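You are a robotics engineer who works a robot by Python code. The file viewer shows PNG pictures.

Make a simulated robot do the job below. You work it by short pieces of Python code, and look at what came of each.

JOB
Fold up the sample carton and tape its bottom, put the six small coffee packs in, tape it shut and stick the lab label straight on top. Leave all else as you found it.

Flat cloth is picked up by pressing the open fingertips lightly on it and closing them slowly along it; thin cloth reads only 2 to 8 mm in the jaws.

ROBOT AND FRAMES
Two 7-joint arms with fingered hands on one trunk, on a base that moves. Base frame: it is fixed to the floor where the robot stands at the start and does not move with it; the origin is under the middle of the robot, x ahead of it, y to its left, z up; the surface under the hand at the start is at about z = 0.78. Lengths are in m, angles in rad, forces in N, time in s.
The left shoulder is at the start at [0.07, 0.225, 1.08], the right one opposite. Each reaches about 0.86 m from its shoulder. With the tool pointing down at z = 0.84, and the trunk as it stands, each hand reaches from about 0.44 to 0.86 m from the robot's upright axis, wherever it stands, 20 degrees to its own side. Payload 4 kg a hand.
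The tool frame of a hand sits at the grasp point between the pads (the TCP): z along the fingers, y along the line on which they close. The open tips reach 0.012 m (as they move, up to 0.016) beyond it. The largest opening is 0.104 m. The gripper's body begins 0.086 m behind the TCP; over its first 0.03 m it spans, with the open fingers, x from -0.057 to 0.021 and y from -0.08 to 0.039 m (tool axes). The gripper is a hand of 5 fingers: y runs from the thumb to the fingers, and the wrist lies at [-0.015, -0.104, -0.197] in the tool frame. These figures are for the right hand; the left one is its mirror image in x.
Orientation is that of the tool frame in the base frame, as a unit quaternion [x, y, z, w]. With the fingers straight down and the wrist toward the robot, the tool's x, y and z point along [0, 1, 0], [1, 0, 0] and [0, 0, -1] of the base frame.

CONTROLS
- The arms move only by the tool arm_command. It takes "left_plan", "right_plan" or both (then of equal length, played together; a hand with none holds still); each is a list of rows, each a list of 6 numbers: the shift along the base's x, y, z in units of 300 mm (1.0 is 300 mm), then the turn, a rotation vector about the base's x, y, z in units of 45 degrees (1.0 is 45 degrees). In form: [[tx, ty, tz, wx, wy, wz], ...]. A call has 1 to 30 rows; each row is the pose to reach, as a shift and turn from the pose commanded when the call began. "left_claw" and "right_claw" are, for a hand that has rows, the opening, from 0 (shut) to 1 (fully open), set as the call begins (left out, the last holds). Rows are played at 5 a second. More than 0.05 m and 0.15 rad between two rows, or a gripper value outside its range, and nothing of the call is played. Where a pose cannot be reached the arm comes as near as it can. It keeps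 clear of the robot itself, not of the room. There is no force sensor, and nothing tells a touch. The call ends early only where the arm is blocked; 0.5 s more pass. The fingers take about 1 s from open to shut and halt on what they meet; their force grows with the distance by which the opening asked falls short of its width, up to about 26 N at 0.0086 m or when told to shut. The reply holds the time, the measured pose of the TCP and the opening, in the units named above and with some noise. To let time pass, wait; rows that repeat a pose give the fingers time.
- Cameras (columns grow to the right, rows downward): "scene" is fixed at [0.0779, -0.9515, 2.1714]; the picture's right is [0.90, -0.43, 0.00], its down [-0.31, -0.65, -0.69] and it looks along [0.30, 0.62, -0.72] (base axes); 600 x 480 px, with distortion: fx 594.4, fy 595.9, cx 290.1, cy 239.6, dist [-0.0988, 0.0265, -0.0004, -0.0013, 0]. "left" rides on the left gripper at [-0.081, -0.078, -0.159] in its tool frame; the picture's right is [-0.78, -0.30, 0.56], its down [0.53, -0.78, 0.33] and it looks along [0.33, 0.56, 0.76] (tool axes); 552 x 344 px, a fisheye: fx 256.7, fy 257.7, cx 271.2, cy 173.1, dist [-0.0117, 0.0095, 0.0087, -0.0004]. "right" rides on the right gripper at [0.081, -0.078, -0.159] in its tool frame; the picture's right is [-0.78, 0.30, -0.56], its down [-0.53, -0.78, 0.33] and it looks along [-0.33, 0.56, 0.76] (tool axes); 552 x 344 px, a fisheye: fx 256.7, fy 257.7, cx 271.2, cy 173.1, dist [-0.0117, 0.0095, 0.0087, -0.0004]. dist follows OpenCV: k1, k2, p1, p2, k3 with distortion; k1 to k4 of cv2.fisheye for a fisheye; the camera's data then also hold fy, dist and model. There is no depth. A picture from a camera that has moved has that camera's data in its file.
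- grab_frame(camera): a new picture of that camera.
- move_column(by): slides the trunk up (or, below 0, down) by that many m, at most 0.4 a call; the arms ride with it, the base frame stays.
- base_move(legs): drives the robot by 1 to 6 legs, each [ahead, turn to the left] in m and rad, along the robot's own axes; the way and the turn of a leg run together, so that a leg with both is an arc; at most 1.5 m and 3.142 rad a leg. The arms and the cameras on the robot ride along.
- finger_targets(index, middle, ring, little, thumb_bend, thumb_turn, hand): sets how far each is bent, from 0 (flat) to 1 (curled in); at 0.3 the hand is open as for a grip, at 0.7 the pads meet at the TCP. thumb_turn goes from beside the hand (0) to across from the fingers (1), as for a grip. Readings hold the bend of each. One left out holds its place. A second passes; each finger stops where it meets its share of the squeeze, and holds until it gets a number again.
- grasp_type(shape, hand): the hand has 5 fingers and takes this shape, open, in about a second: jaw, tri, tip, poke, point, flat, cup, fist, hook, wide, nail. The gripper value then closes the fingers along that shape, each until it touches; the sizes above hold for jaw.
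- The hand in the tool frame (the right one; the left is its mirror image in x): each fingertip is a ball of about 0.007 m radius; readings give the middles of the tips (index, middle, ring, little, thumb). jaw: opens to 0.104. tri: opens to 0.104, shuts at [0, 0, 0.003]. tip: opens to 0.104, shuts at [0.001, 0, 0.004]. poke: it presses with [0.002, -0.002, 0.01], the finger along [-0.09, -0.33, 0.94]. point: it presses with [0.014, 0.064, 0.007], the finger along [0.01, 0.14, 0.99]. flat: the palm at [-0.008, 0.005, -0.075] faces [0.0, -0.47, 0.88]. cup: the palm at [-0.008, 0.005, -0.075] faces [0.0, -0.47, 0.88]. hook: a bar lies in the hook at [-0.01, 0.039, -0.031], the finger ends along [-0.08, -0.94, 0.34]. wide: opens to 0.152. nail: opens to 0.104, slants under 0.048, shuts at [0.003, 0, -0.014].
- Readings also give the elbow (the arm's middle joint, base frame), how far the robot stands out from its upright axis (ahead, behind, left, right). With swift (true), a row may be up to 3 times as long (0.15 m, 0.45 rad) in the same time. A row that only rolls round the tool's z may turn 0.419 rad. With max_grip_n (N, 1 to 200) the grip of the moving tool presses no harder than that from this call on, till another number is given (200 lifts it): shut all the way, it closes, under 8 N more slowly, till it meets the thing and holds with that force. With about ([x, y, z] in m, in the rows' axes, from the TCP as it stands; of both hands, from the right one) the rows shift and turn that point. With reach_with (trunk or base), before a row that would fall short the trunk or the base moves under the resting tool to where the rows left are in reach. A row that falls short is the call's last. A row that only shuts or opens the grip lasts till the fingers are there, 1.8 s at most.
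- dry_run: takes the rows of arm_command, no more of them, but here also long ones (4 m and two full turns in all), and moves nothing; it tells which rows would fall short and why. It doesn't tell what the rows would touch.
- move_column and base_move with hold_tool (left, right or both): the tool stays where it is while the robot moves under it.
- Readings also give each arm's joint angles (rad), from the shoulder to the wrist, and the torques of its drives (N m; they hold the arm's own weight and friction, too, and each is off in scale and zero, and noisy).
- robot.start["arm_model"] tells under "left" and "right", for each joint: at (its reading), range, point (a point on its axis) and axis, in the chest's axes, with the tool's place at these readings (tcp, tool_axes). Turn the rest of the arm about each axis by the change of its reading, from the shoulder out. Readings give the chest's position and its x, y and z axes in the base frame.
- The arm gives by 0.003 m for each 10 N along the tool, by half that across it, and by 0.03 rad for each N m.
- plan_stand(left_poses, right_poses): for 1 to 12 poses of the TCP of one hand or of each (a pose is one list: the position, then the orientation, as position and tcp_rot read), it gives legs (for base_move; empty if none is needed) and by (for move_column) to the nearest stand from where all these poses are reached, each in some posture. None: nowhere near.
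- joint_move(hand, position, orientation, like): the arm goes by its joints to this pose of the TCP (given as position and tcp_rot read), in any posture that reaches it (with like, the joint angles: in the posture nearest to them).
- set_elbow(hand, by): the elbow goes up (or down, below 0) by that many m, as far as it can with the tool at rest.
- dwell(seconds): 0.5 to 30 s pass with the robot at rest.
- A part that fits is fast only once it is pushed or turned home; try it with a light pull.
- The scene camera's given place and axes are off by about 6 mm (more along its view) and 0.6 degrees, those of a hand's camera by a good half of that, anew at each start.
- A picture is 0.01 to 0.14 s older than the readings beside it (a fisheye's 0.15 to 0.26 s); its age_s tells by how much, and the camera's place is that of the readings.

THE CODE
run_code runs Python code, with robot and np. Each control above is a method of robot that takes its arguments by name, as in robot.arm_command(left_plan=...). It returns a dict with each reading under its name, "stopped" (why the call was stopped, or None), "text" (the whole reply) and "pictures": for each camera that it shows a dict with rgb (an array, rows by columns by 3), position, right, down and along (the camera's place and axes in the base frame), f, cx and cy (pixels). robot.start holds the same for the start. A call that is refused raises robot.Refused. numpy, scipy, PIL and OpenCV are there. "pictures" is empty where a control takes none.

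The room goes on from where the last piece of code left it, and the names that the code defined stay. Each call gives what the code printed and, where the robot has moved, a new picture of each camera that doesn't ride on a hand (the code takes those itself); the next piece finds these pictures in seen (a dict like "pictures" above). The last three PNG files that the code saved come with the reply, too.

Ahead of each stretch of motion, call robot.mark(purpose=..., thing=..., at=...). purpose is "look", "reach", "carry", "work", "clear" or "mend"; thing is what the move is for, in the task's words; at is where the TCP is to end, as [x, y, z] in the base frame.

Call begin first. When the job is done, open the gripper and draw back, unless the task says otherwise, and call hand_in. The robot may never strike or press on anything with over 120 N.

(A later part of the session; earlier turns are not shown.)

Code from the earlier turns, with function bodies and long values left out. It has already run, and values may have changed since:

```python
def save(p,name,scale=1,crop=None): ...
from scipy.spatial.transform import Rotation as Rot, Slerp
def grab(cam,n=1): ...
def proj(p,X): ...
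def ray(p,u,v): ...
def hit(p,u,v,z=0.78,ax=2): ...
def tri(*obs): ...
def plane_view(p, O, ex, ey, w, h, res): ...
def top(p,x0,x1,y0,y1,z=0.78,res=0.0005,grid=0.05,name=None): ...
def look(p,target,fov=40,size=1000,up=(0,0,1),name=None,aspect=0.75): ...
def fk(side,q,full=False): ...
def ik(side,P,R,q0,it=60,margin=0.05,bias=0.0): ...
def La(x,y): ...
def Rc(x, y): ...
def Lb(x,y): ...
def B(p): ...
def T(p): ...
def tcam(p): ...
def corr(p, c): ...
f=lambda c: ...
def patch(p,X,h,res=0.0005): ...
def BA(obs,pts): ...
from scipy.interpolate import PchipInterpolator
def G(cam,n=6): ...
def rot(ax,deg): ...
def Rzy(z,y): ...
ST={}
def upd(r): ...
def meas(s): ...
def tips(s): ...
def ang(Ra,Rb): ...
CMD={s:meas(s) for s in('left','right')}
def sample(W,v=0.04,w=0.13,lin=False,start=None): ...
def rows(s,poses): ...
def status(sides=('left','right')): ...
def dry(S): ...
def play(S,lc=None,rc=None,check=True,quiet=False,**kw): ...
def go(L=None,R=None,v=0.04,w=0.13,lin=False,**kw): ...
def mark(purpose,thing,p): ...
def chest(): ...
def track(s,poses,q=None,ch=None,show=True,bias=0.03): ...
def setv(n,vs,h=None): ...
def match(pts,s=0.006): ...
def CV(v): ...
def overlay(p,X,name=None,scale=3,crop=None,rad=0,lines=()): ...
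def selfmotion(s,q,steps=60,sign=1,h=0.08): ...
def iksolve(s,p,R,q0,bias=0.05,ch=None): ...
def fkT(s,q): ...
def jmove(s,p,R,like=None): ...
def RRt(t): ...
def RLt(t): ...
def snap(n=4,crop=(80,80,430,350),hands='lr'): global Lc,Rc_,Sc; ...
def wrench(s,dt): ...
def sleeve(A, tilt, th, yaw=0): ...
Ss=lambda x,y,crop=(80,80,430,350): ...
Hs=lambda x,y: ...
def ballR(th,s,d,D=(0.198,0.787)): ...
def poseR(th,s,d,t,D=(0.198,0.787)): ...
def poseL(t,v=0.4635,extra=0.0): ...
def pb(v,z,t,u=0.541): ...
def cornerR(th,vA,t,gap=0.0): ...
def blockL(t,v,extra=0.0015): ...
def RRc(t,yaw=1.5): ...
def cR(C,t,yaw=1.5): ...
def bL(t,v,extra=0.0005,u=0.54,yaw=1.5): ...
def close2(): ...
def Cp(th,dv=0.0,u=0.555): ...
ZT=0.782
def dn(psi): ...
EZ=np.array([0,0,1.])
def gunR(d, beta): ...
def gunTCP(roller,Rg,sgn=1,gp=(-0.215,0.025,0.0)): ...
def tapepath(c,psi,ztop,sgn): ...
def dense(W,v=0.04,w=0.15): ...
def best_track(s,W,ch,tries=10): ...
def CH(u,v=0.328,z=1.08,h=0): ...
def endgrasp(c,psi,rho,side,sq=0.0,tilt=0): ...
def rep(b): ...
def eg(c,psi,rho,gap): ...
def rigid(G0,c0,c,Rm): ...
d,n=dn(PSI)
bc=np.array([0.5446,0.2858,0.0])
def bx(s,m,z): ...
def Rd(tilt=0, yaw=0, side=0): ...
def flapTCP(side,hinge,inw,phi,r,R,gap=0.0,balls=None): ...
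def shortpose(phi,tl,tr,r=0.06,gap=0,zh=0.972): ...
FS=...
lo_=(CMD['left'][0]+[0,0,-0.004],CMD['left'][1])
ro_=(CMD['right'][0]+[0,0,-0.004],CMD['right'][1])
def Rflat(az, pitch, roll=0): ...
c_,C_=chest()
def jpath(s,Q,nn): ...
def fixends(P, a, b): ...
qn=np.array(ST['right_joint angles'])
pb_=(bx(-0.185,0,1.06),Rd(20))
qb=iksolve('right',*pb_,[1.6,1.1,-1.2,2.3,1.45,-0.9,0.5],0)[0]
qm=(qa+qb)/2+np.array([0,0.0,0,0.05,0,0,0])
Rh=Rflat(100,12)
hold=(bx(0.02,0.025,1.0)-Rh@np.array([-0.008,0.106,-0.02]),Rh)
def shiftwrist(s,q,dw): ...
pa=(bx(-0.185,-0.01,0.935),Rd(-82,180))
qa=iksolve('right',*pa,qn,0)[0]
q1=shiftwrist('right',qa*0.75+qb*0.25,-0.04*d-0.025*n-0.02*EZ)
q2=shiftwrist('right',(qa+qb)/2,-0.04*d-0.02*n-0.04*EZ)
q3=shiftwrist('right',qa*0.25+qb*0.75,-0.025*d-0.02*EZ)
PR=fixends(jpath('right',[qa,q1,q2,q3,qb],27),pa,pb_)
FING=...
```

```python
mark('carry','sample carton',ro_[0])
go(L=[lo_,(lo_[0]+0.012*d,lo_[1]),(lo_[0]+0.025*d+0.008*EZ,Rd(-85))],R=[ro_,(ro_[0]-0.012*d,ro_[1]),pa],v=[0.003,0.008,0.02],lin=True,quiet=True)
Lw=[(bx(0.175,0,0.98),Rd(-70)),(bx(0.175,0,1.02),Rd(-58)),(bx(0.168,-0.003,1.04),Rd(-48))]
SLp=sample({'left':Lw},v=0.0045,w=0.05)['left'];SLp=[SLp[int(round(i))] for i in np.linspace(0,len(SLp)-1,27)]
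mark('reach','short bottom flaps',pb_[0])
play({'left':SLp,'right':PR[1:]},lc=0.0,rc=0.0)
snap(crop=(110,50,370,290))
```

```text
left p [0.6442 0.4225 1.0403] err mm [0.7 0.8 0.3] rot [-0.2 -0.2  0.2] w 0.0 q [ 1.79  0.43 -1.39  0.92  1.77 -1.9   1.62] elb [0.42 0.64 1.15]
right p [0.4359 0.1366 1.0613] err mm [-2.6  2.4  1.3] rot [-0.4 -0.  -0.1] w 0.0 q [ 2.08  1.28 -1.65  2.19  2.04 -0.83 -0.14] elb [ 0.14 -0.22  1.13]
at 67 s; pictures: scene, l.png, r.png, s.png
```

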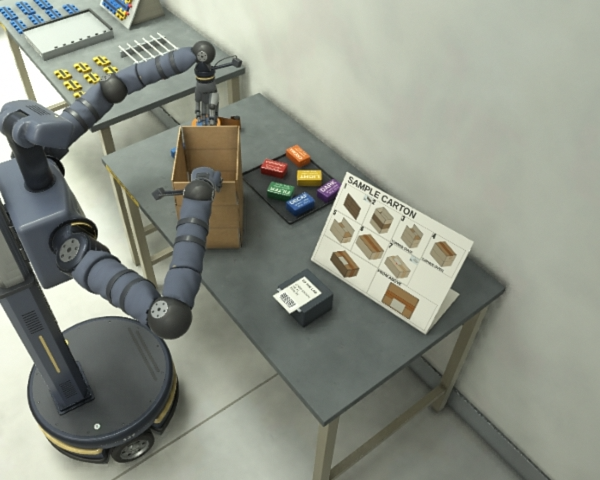

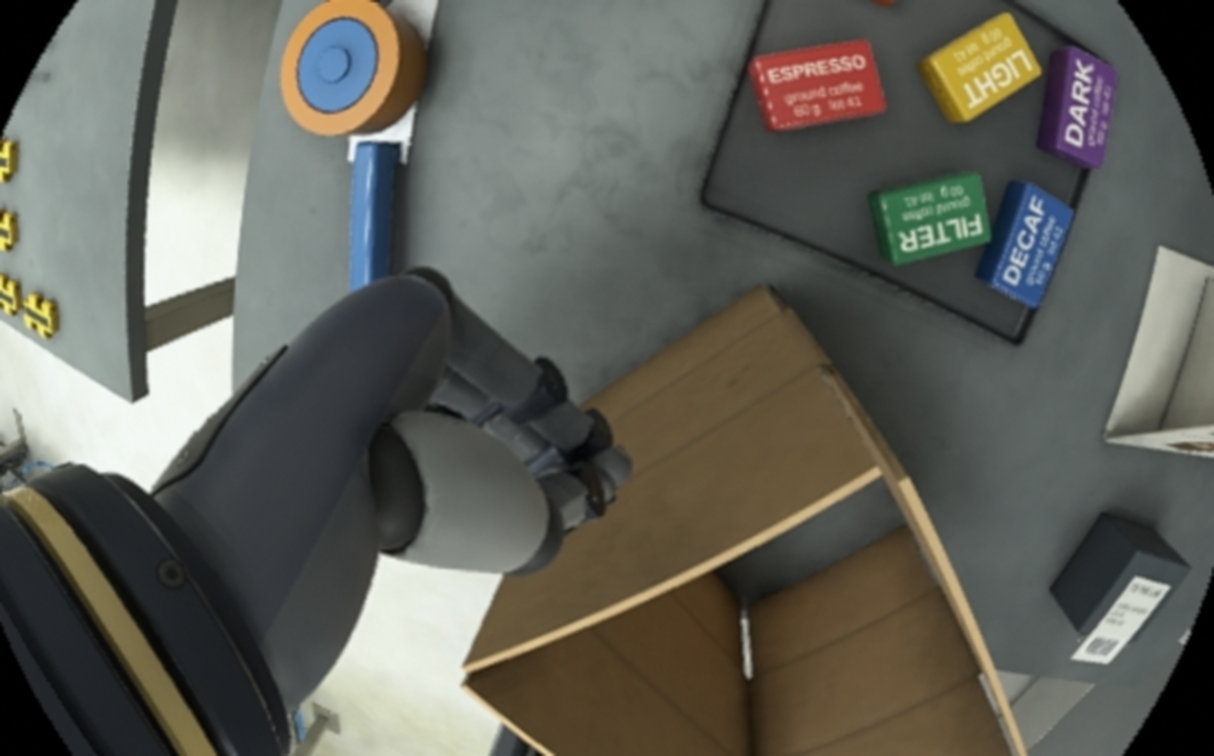

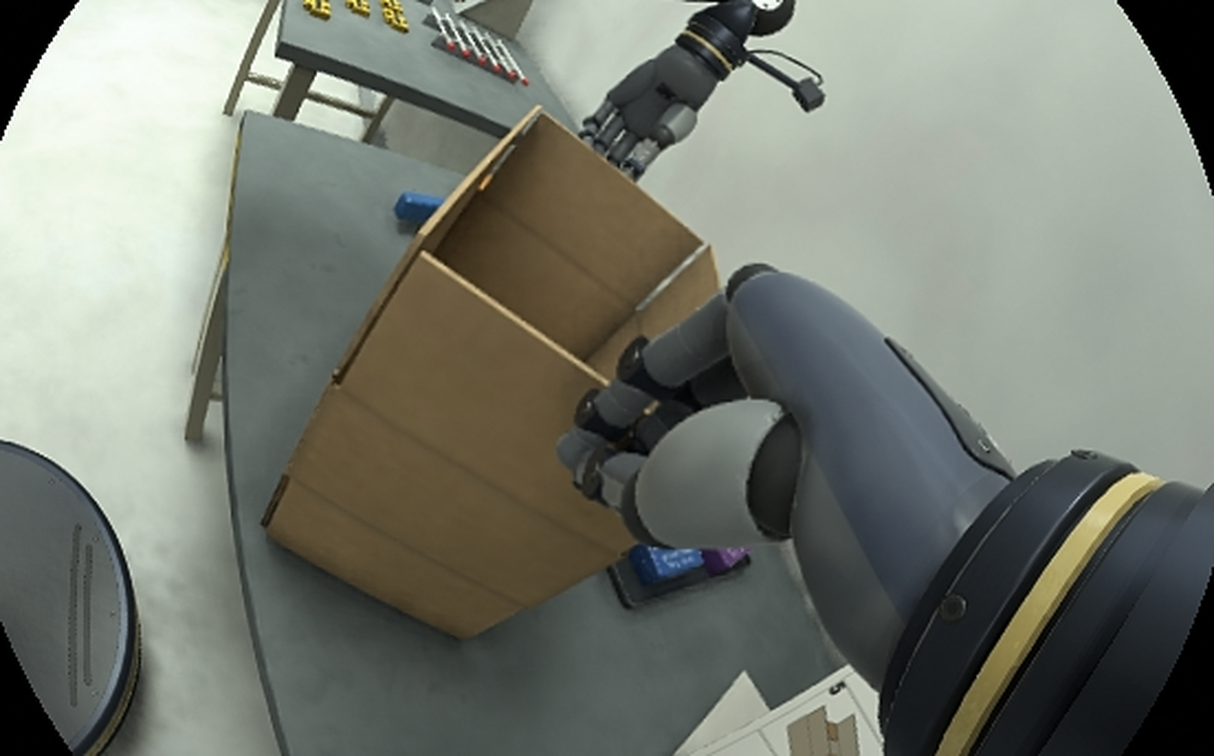

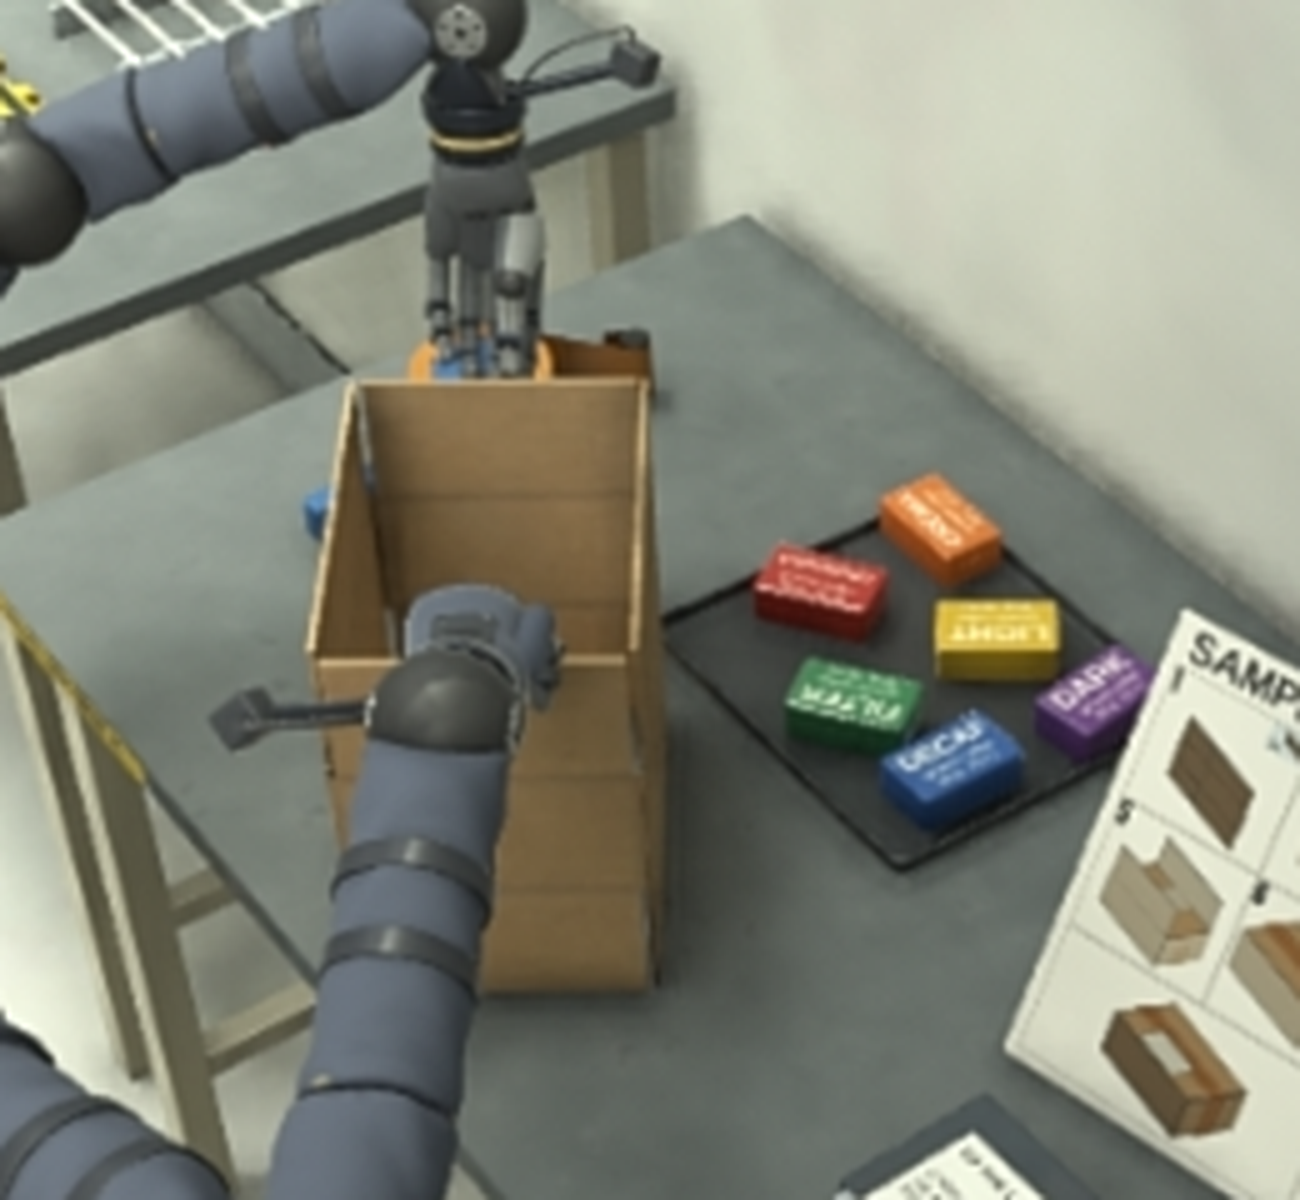

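```python
C2=(110,50,370,290)
S2_=lambda x,y:Ss(x,y,C2)
def loc(X): return ((np.array(X)-bc)@np.array([d,n,EZ]).T).round(4)
obsl={'farL top':[(Sc,*S2_(354,381)),(Lc,*Hs(462,672)),(Rc_,*Hs(540,106))],'farR top(short)':[(Sc,*S2_(640,381)),(Lc,*Hs(880,470)),(Rc_,*Hs(704,243))],'nearL top(short)':[(Sc,*S2_(318,662)),(Rc_,*Hs(421,252))],
'nearR foot':[(Sc,*S2_(648,991)),(Rc_,*Hs(464,639))],'nearR crease':[(Sc,*S2_(640,778))],'nearL crease':[(Sc,*S2_(333,778)),(Rc_,*Hs(339,385))]}
for k,o in obsl.items():
    if len(o)>1: X,e=tri(*o);print(k,loc(X),e)
for k,p in [('farL',(352,381)),('farR',(648,381)),('nearL',(311,655)),('nearR',(634,655))]: print(k,loc(hit(Sc,*S2_(*p),1.066)))
print('feet',loc(hit(Rc_,*Hs(464,639),ZT)),loc(hit(Rc_,*Hs(262,523),ZT)),loc(hit(Lc,*Hs(768,286),ZT)))
```

```text
farL top [0.1361 0.0956 1.0642] [0.0012, 0.0005, 0.0014]
farR top(short) [ 0.1333 -0.0834  1.0628] [0.0008, 0.0012, 0.0017]
nearL top(short) [-0.1186  0.0932  1.0544] [0.0005, 0.0005]
nearR foot [-0.1379 -0.0811  0.7947] [0.001, 0.001]
nearL crease [-0.1445  0.0913  0.988 ] [0.001, 0.001]
farL [0.1317 0.0959 1.066 ]
farR [ 0.1276 -0.0882  1.066 ]
nearL [-0.1253  0.0954  1.066 ]
nearR [-0.1293 -0.0859  1.066 ]
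feet [-0.1329 -0.0857  0.782 ] [-0.1259  0.0974  0.782 ] [ 0.1307 -0.0853  0.782 ]
at 67 s; pictures: none, as the robot has not moved
```

```python
bc=bc+0.005*n+0.001*d
CMD['right']=(CMD['right'][0]+(meas('right')[0]-CMD['right'][0])*0.7,CMD['right'][1])
def shortpose(phi,tl,tr,r=0.06,gap=0,zh=0.972):
    return flapTCP('left',bx(0.1315,-0.005,zh),-d,phi,r,Rd(tl),gap),flapTCP('right',bx(-0.1315,0.005,zh),d,phi,r,Rd(tr),gap)
FS=[shortpose(0,-45,22,0.072,0.004),shortpose(15,-42,20,0.072),shortpose(40,-33,15,0.067),shortpose(65,-22,8,0.062),shortpose(90,-10,3,0.06),shortpose(105,-4,0,0.06),shortpose(120,0,0,0.06)]
mark('work','short bottom flaps',FS[4][1][0])
go(L=[f[0] for f in FS[:5]],R=[f[1] for f in FS[:5]],v=0.015)
tq0={s:np.array(ST[s+'_joint torques']) for s in CMD}
snap(crop=C2)
```

```text
left p [0.5855 0.3444 0.9868] err mm [-0.7 -0.8  1.1] rot [-0.  -0.4  0.1] w 0.0 q [ 1.98  0.26 -1.78  1.46  1.59 -1.79  2.17] elb [0.41 0.58 1.21]
right p [0.497  0.2338 0.984 ] err mm [ 1.   0.  -0.1] rot [ 0.2  0.1 -0. ] w 0.0 q [ 2.02  0.76 -1.81  1.98  1.79 -0.82  0.17] elb [ 0.28 -0.13  1.19]
at 70 s; pictures: scene, l.png, r.png, s.png
```

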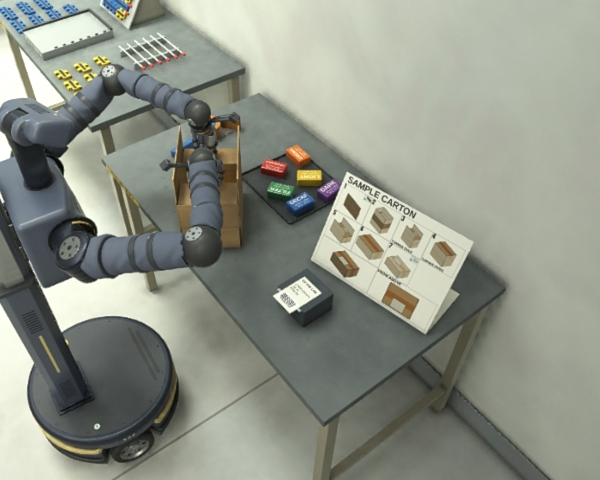

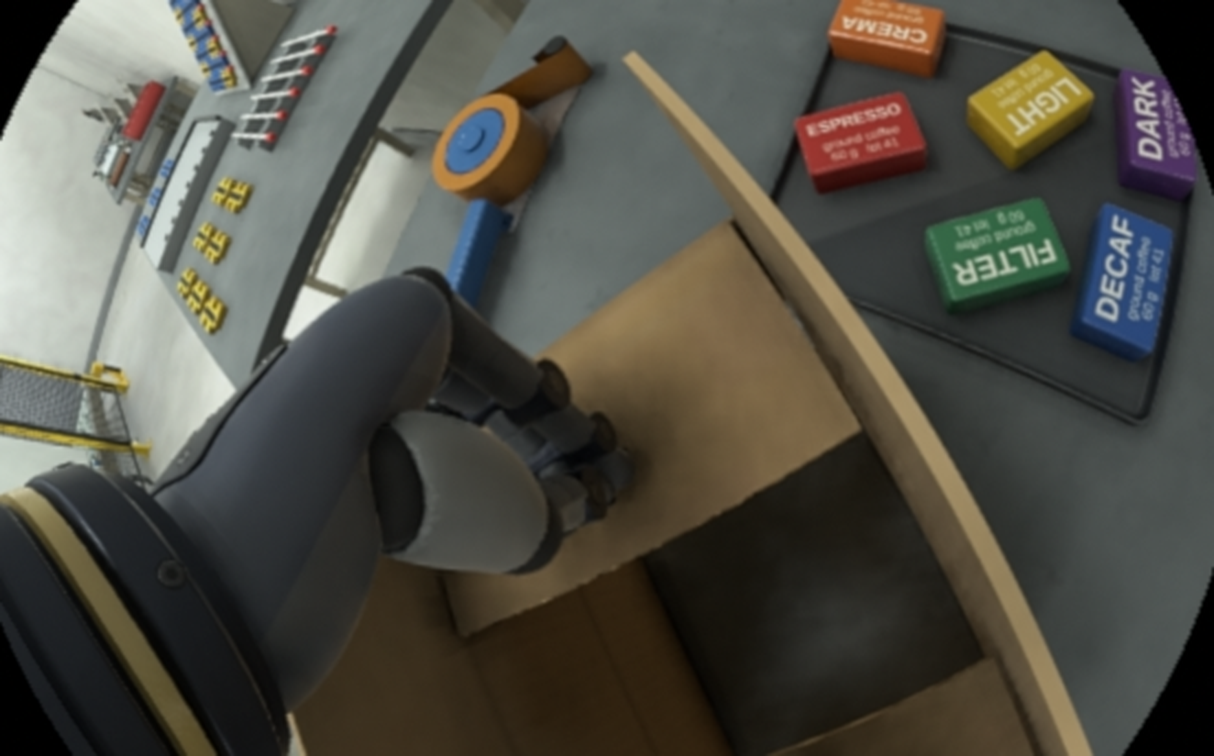

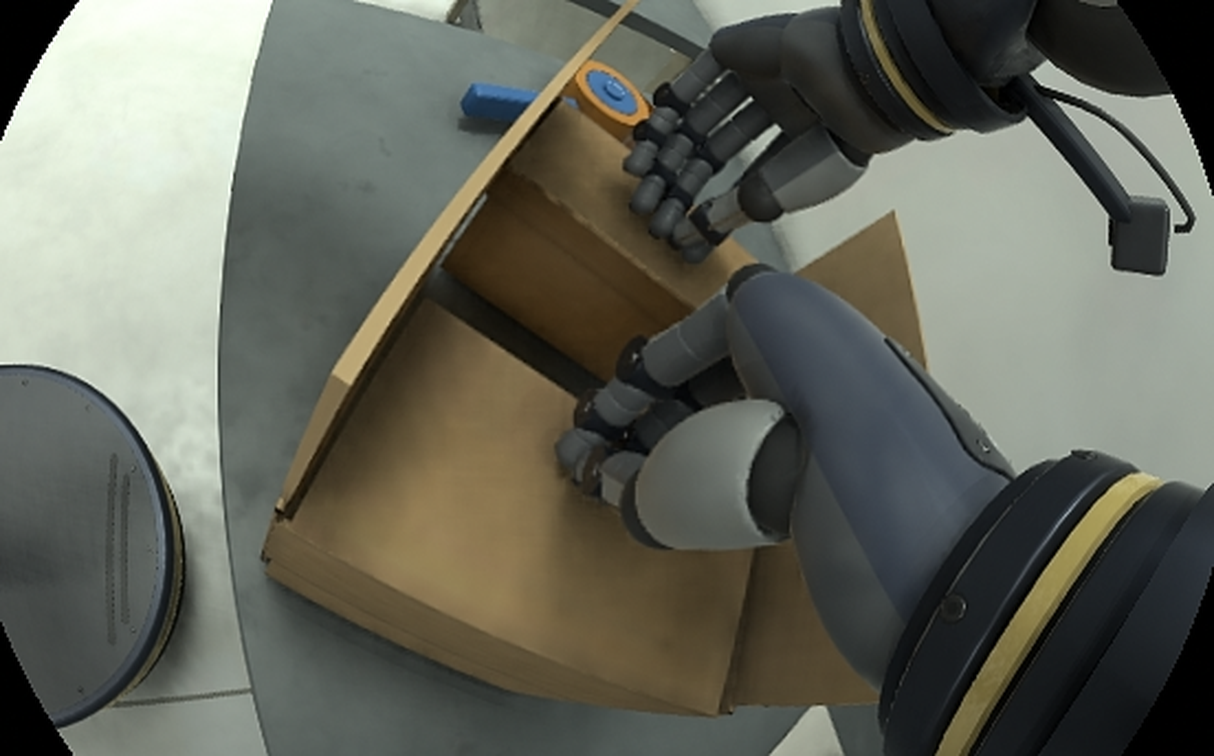

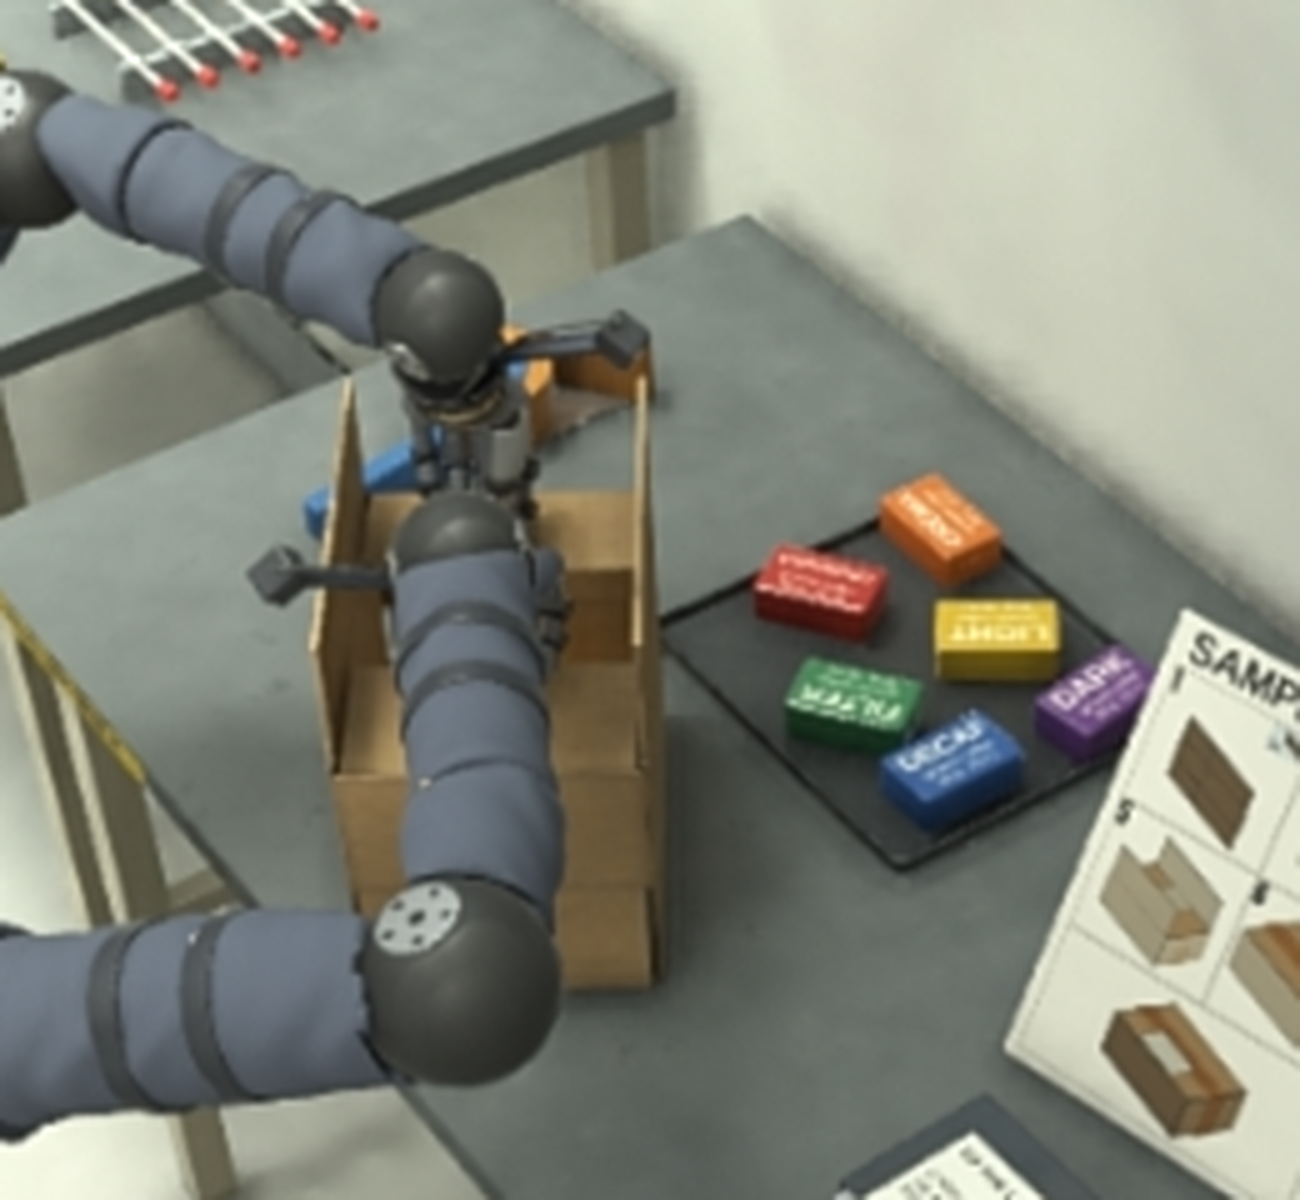

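```python
mark('work','short bottom flaps',FS[6][1][0])
f=shortpose(102,-5,0,0.06)
go(L=[f[0]],R=[f[1]],v=0.006)
F={s_:wrench(s_,np.array(ST[s_+'_joint torques'])-tq0[s_]) for s_ in CMD};print(F)
if max(abs(x[2]) for x in F.values())<7 and all(meas(s_)[0][2]-CMD[s_][0][2]<0.003 for s_ in CMD):
    f=shortpose(121,0,0,0.06)
    go(L=[f[0]],R=[f[1]],v=0.008)
    print({s_:wrench(s_,np.array(ST[s_+'_joint torques'])-tq0[s_]) for s_ in CMD})
snap(crop=C2)
```

```text
left p [0.5849 0.3439 0.9764] err mm [-0.3  0.1  2.8] rot [ 0.1 -0.   0. ] w 0.0 q [ 1.98  0.22 -1.82  1.48  1.54 -1.81  2.21] elb [0.42 0.57 1.2 ]
right p [0.498  0.2356 0.9741] err mm [1.2 0.6 1.8] rot [0.  0.  0.1] w 0.0 q [ 2.01  0.72 -1.83  1.96  1.79 -0.85  0.18] elb [ 0.29 -0.12  1.19]
{'left': array([ 0.6018, -0.6998, -0.9592]), 'right': array([ 0.0812, -0.8645,  0.8636])}
left p [0.5854 0.345  0.9568] err mm [-1.1 -0.6  2.4] rot [-0.3 -0.  -0.3] w 0.0 q [ 1.98  0.18 -1.88  1.51  1.5  -1.8   2.26] elb [0.42 0.56 1.2 ]
right p [0.4969 0.2333 0.9569] err mm [1.3 0.1 2.8] rot [0.  0.  0.1] w 0.0 q [ 2.01  0.72 -1.87  1.97  1.77 -0.81  0.18] elb [ 0.29 -0.13  1.18]
{'left': array([ 0.8284,  0.6705, -1.9178]), 'right': array([-0.2105, -3.0737, -0.3649])}
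at 72 s; pictures: scene, l.png, r.png, s.png
```

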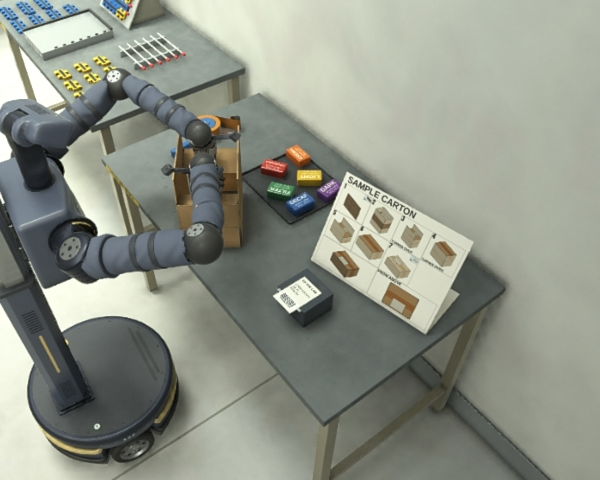

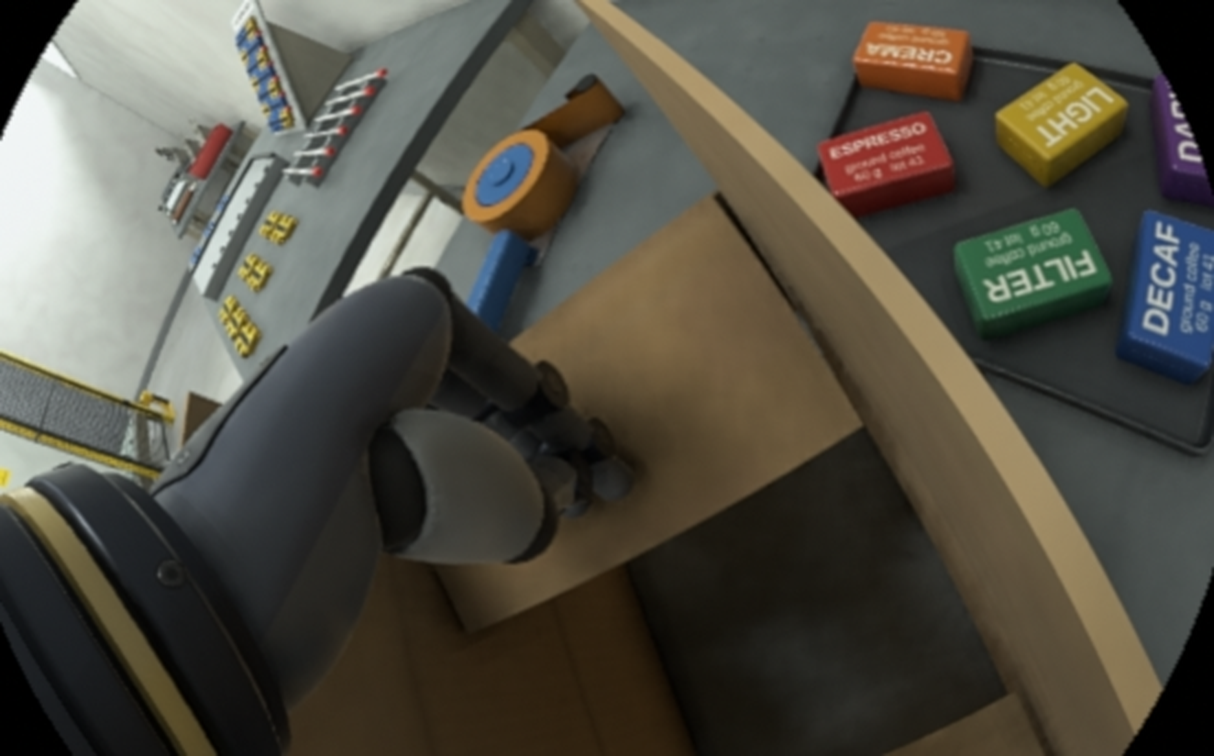

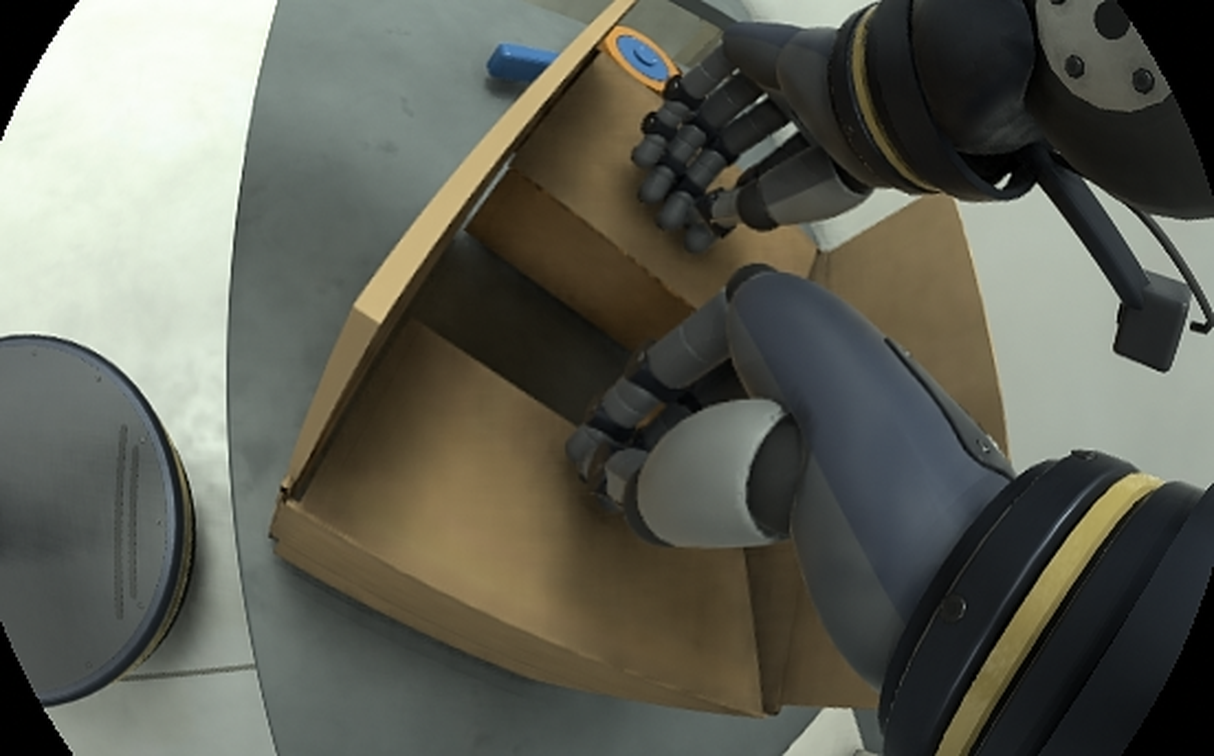

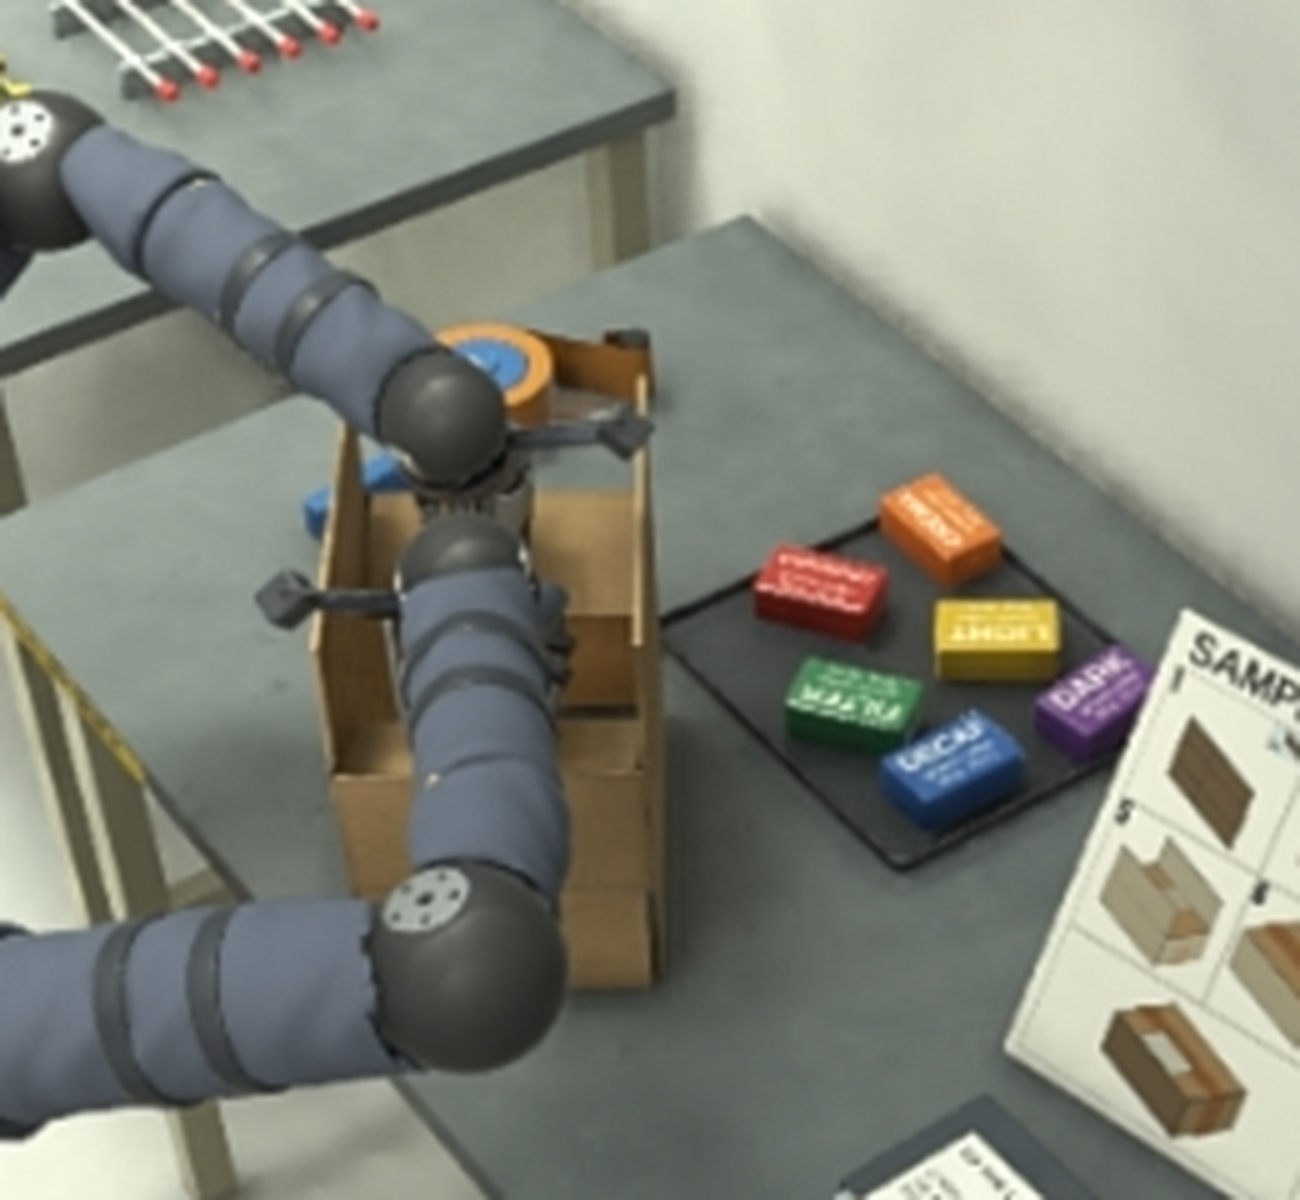

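```python
def flapang(cam,uv,hinge,axis,inw,r=0.088):
    best=None
    for phi in np.arange(-30,170,0.25):
        a=np.radians(phi);P=hinge+r*(np.cos(a)*EZ+np.sin(a)*inw);ry=ray(cam,*uv);w=np.cross(ry,axis);e=abs((P-cam['position'])@w)/np.linalg.norm(w)
        if best is None or e<best[0]: best=(e,phi)
    return round(float(best[1]),1)
print('far',flapang(Sc,S2_(600,616),bx(0.1315,0,0.973),n,-d),flapang(Rc_,Hs(600,240),bx(0.1315,0,0.973),n,-d),'near',flapang(Rc_,Hs(500,377),bx(-0.1315,0,0.973),n,d),flapang(Lc,Hs(950,724),bx(-0.1315,0,0.973),n,d))
mark('clear','short bottom flaps',bx(-0.075,0.005,1.02))
go(L=[(bx(0.074,-0.005,0.99),Rd(-5)),(bx(0.076,-0.005,1.02),Rd(-8))],R=[(bx(-0.074,0.005,0.99),Rd(0)),(bx(-0.076,0.005,1.02),Rd(0))],v=0.018)
snap(crop=C2)
```

```text
far 111.0 114.0 near 110.0 102.8
left p [0.5895 0.3501 1.0205] err mm [0.8 1.2 0.5] rot [-0.1 -0.2  0.3] w 0.0 q [ 2.08  0.23 -1.84  1.42  1.65 -1.8   2.12] elb [0.4  0.58 1.23]
right p [0.4941 0.2302 1.0204] err mm [0.7 0.1 0.4] rot [-0.2  0.2 -0. ] w 0.0 q [ 2.09  0.73 -1.77  1.92  1.9  -0.95  0.13] elb [ 0.28 -0.13  1.21]
at 74 s; pictures: scene, l.png, r.png, s.png
```

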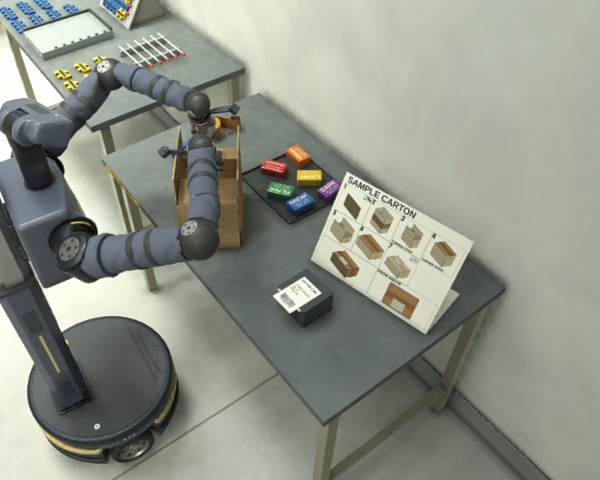

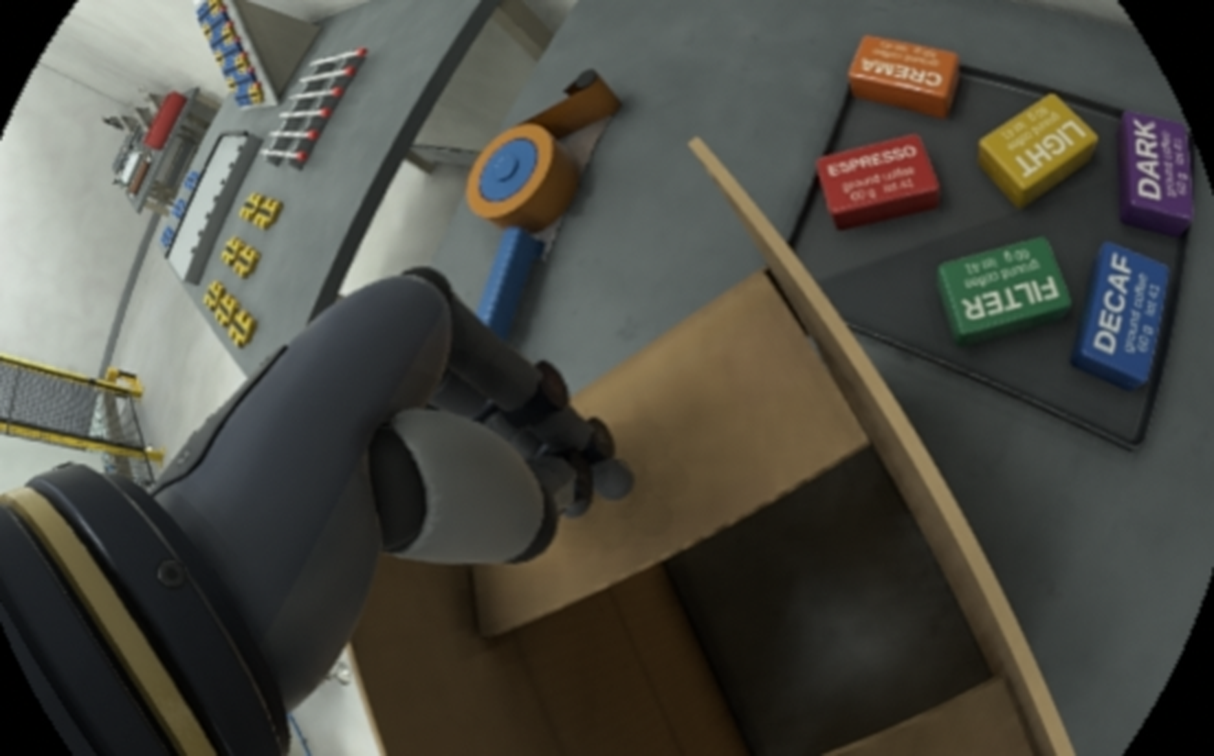

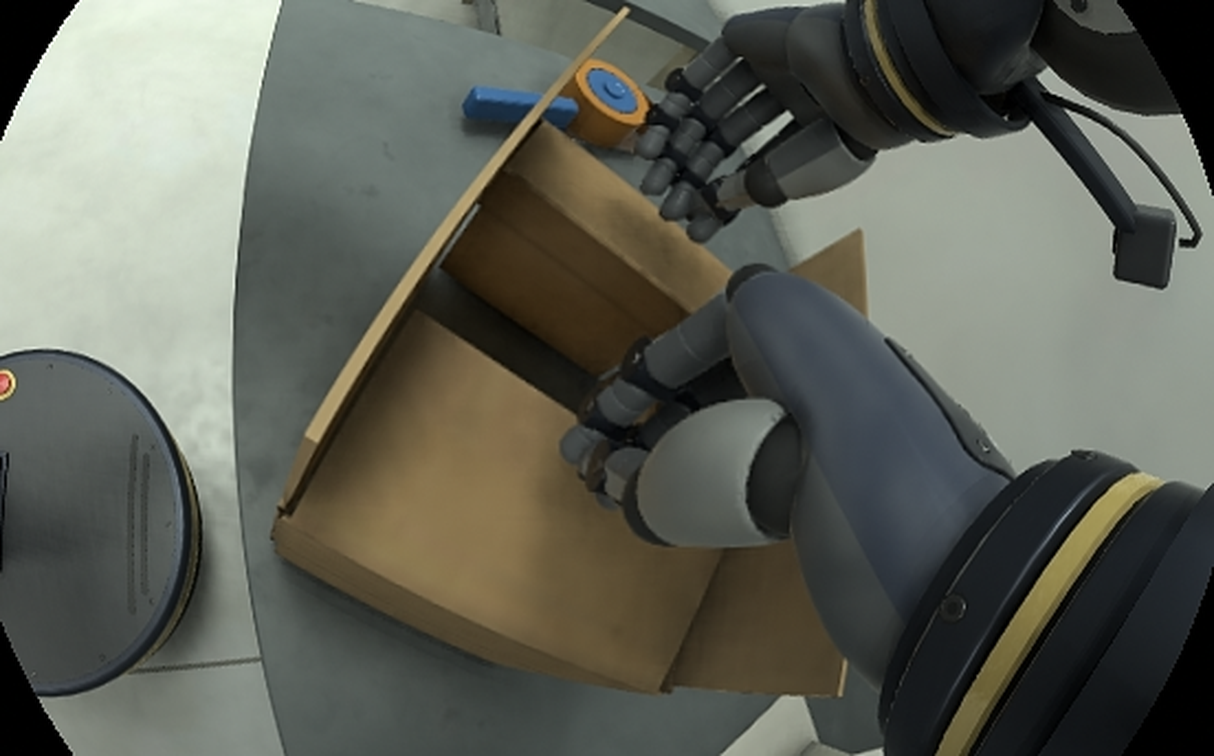

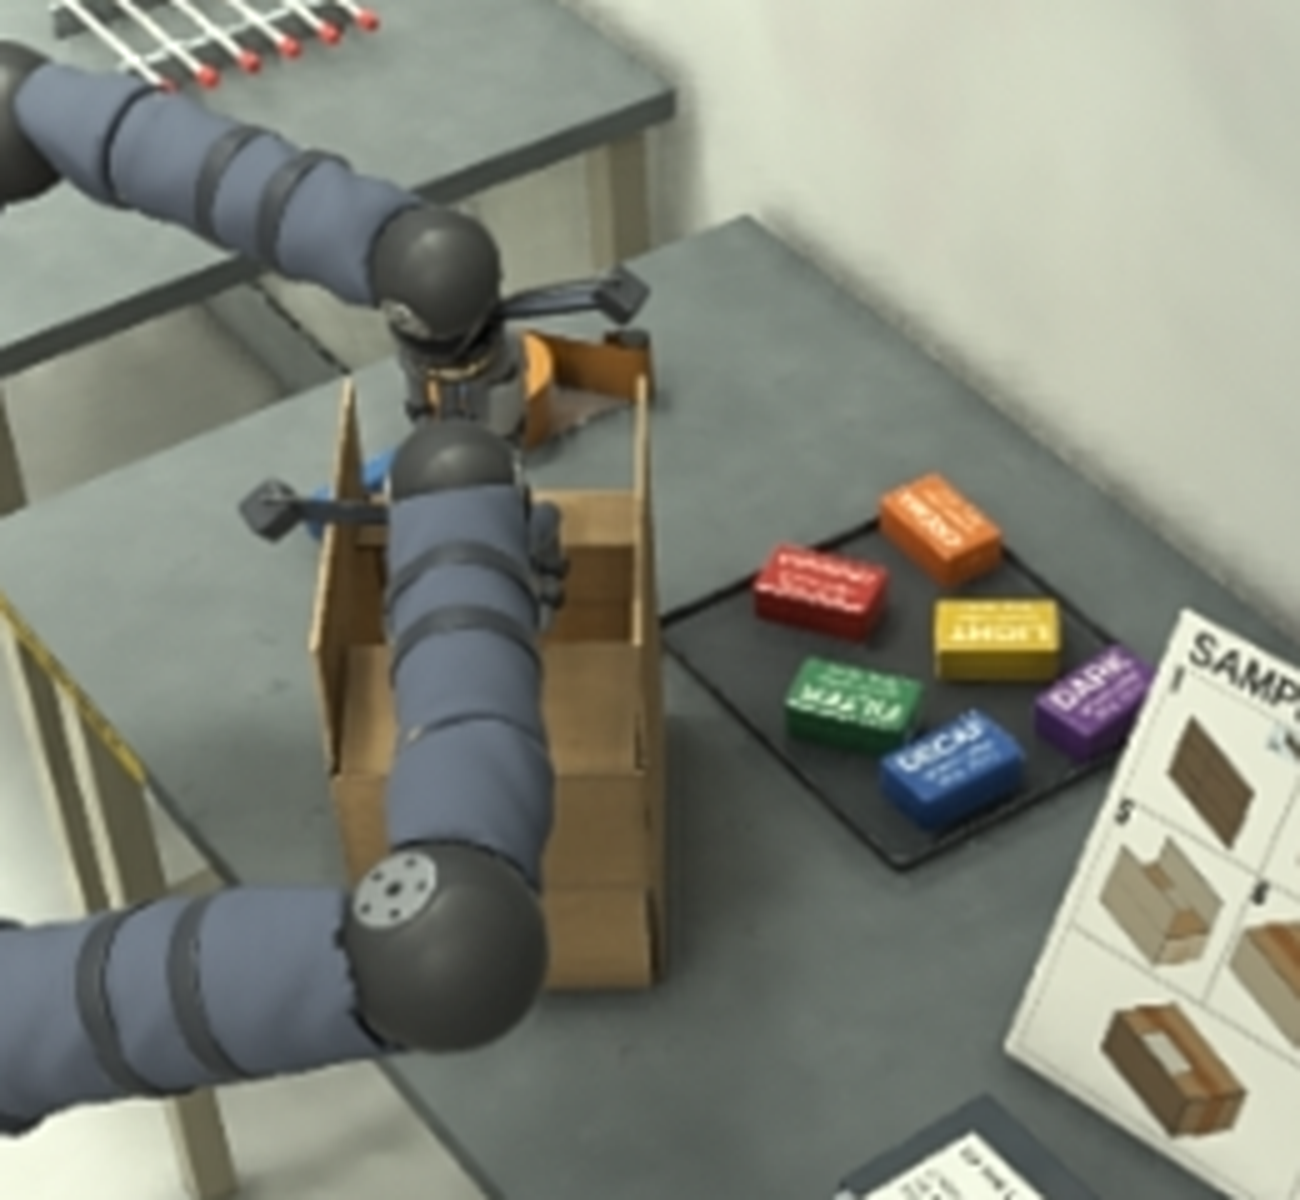

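```python
def line_pt(o1,o2):
    # two views of a line along n: intersect in the s-z plane
    A=[];b=[]
    for cam,uv in (o1,o2):
        r=ray(cam,*uv);w=np.cross(r,n);w/=np.linalg.norm(w);A.append([w@d,w[2]]);b.append(w@(cam['position']-bc))
    return np.linalg.solve(A,b).round(4)
print('far tip',line_pt((Sc,S2_(600,545)),(Lc,Hs(760,511))),'far hinge',line_pt((Sc,S2_(600,491)),(Lc,Hs(680,332))))
print('near tip',line_pt((Rc_,Hs(500,362)),(Lc,Hs(930,710))),line_pt((Sc,S2_(600,644)),(Lc,Hs(930,710))))
print('far',flapang(Sc,S2_(600,545),bx(0.1315,0,0.973),n,-d),flapang(Rc_,Hs(600,241),bx(0.1315,0,0.973),n,-d),'near',flapang(Rc_,Hs(500,362),bx(-0.1315,0,0.973),n,d),flapang(Sc,S2_(600,644),bx(-0.1315,0,0.973),n,d))
print(ST['left_fingertips'],ST['right_fingertips'])
```

```text
far tip [0.0457 1.0019] far hinge [0.1308 0.977 ]
near tip [-0.0421  0.9974] [-0.042   0.9977]
far 72.0 73.0 near 58.0 12.5
[[-0.0055, -0.0011, 0.0021], [0.0123, 0.0008, 0.0022], [0.0268, 0.0039, -0.0004], [0.0422, 0.0063, -0.0121], [0.0027, 0.009, -0.002]] [[0.0057, 0.0101, 0.0045], [-0.0133, 0.0013, 0.0033], [-0.0272, 0.0033, 0.0008], [-0.0429, 0.006, -0.0116], [-0.0012, 0.0063, -0.0015]]
at 74 s; pictures: none, as the robot has not moved
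```

```python
def shortpose(phi,tl,tr,r=0.06,gap=0,zh=0.9755):
    return flapTCP('left',bx(0.1315,-0.005,zh),-d,phi,r,Rd(tl),gap,np.array(ST['left_fingertips'])),flapTCP('right',bx(-0.1315,0.005,zh),d,phi,r,Rd(tr),gap,np.array(ST['right_fingertips']))
FS=[shortpose(90,-4,0,0.06),shortpose(115,0,-2,0.06),shortpose(132,3,-4,0.059)]
print([ (loc(f[0][0]),loc(f[1][0])) for f in FS])
mark('work','short bottom flaps',FS[-1][1][0])
go(L=[f[0] for f in FS],R=[f[1] for f in FS],v=[0.02,0.012,0.008])
snap(crop=C2)
```

```text
[(array([ 0.0715, -0.005 ,  0.9863]), array([-0.0715,  0.005 ,  0.9885])), (array([ 0.0725, -0.005 ,  0.96  ]), array([-0.0725,  0.005 ,  0.9601])), (array([ 0.0792, -0.005 ,  0.9454]), array([-0.0808,  0.005 ,  0.9437]))]
left p [0.5898 0.351  0.9462] err mm [-0.8 -0.6  0.8] rot [-0.1 -0.  -0. ] w 0.0 q [ 2.01  0.15 -1.97  1.52  1.51 -1.76  2.29] elb [0.42 0.55 1.21]
right p [0.491  0.2254 0.9442] err mm [ 0.3 -0.8  0.5] rot [-0.  -0.1  0.1] w 0.0 q [ 2.    0.71 -1.87  1.96  1.76 -0.87  0.18] elb [ 0.29 -0.12  1.18]
at 76 s; pictures: scene, l.png, r.png, s.png
```

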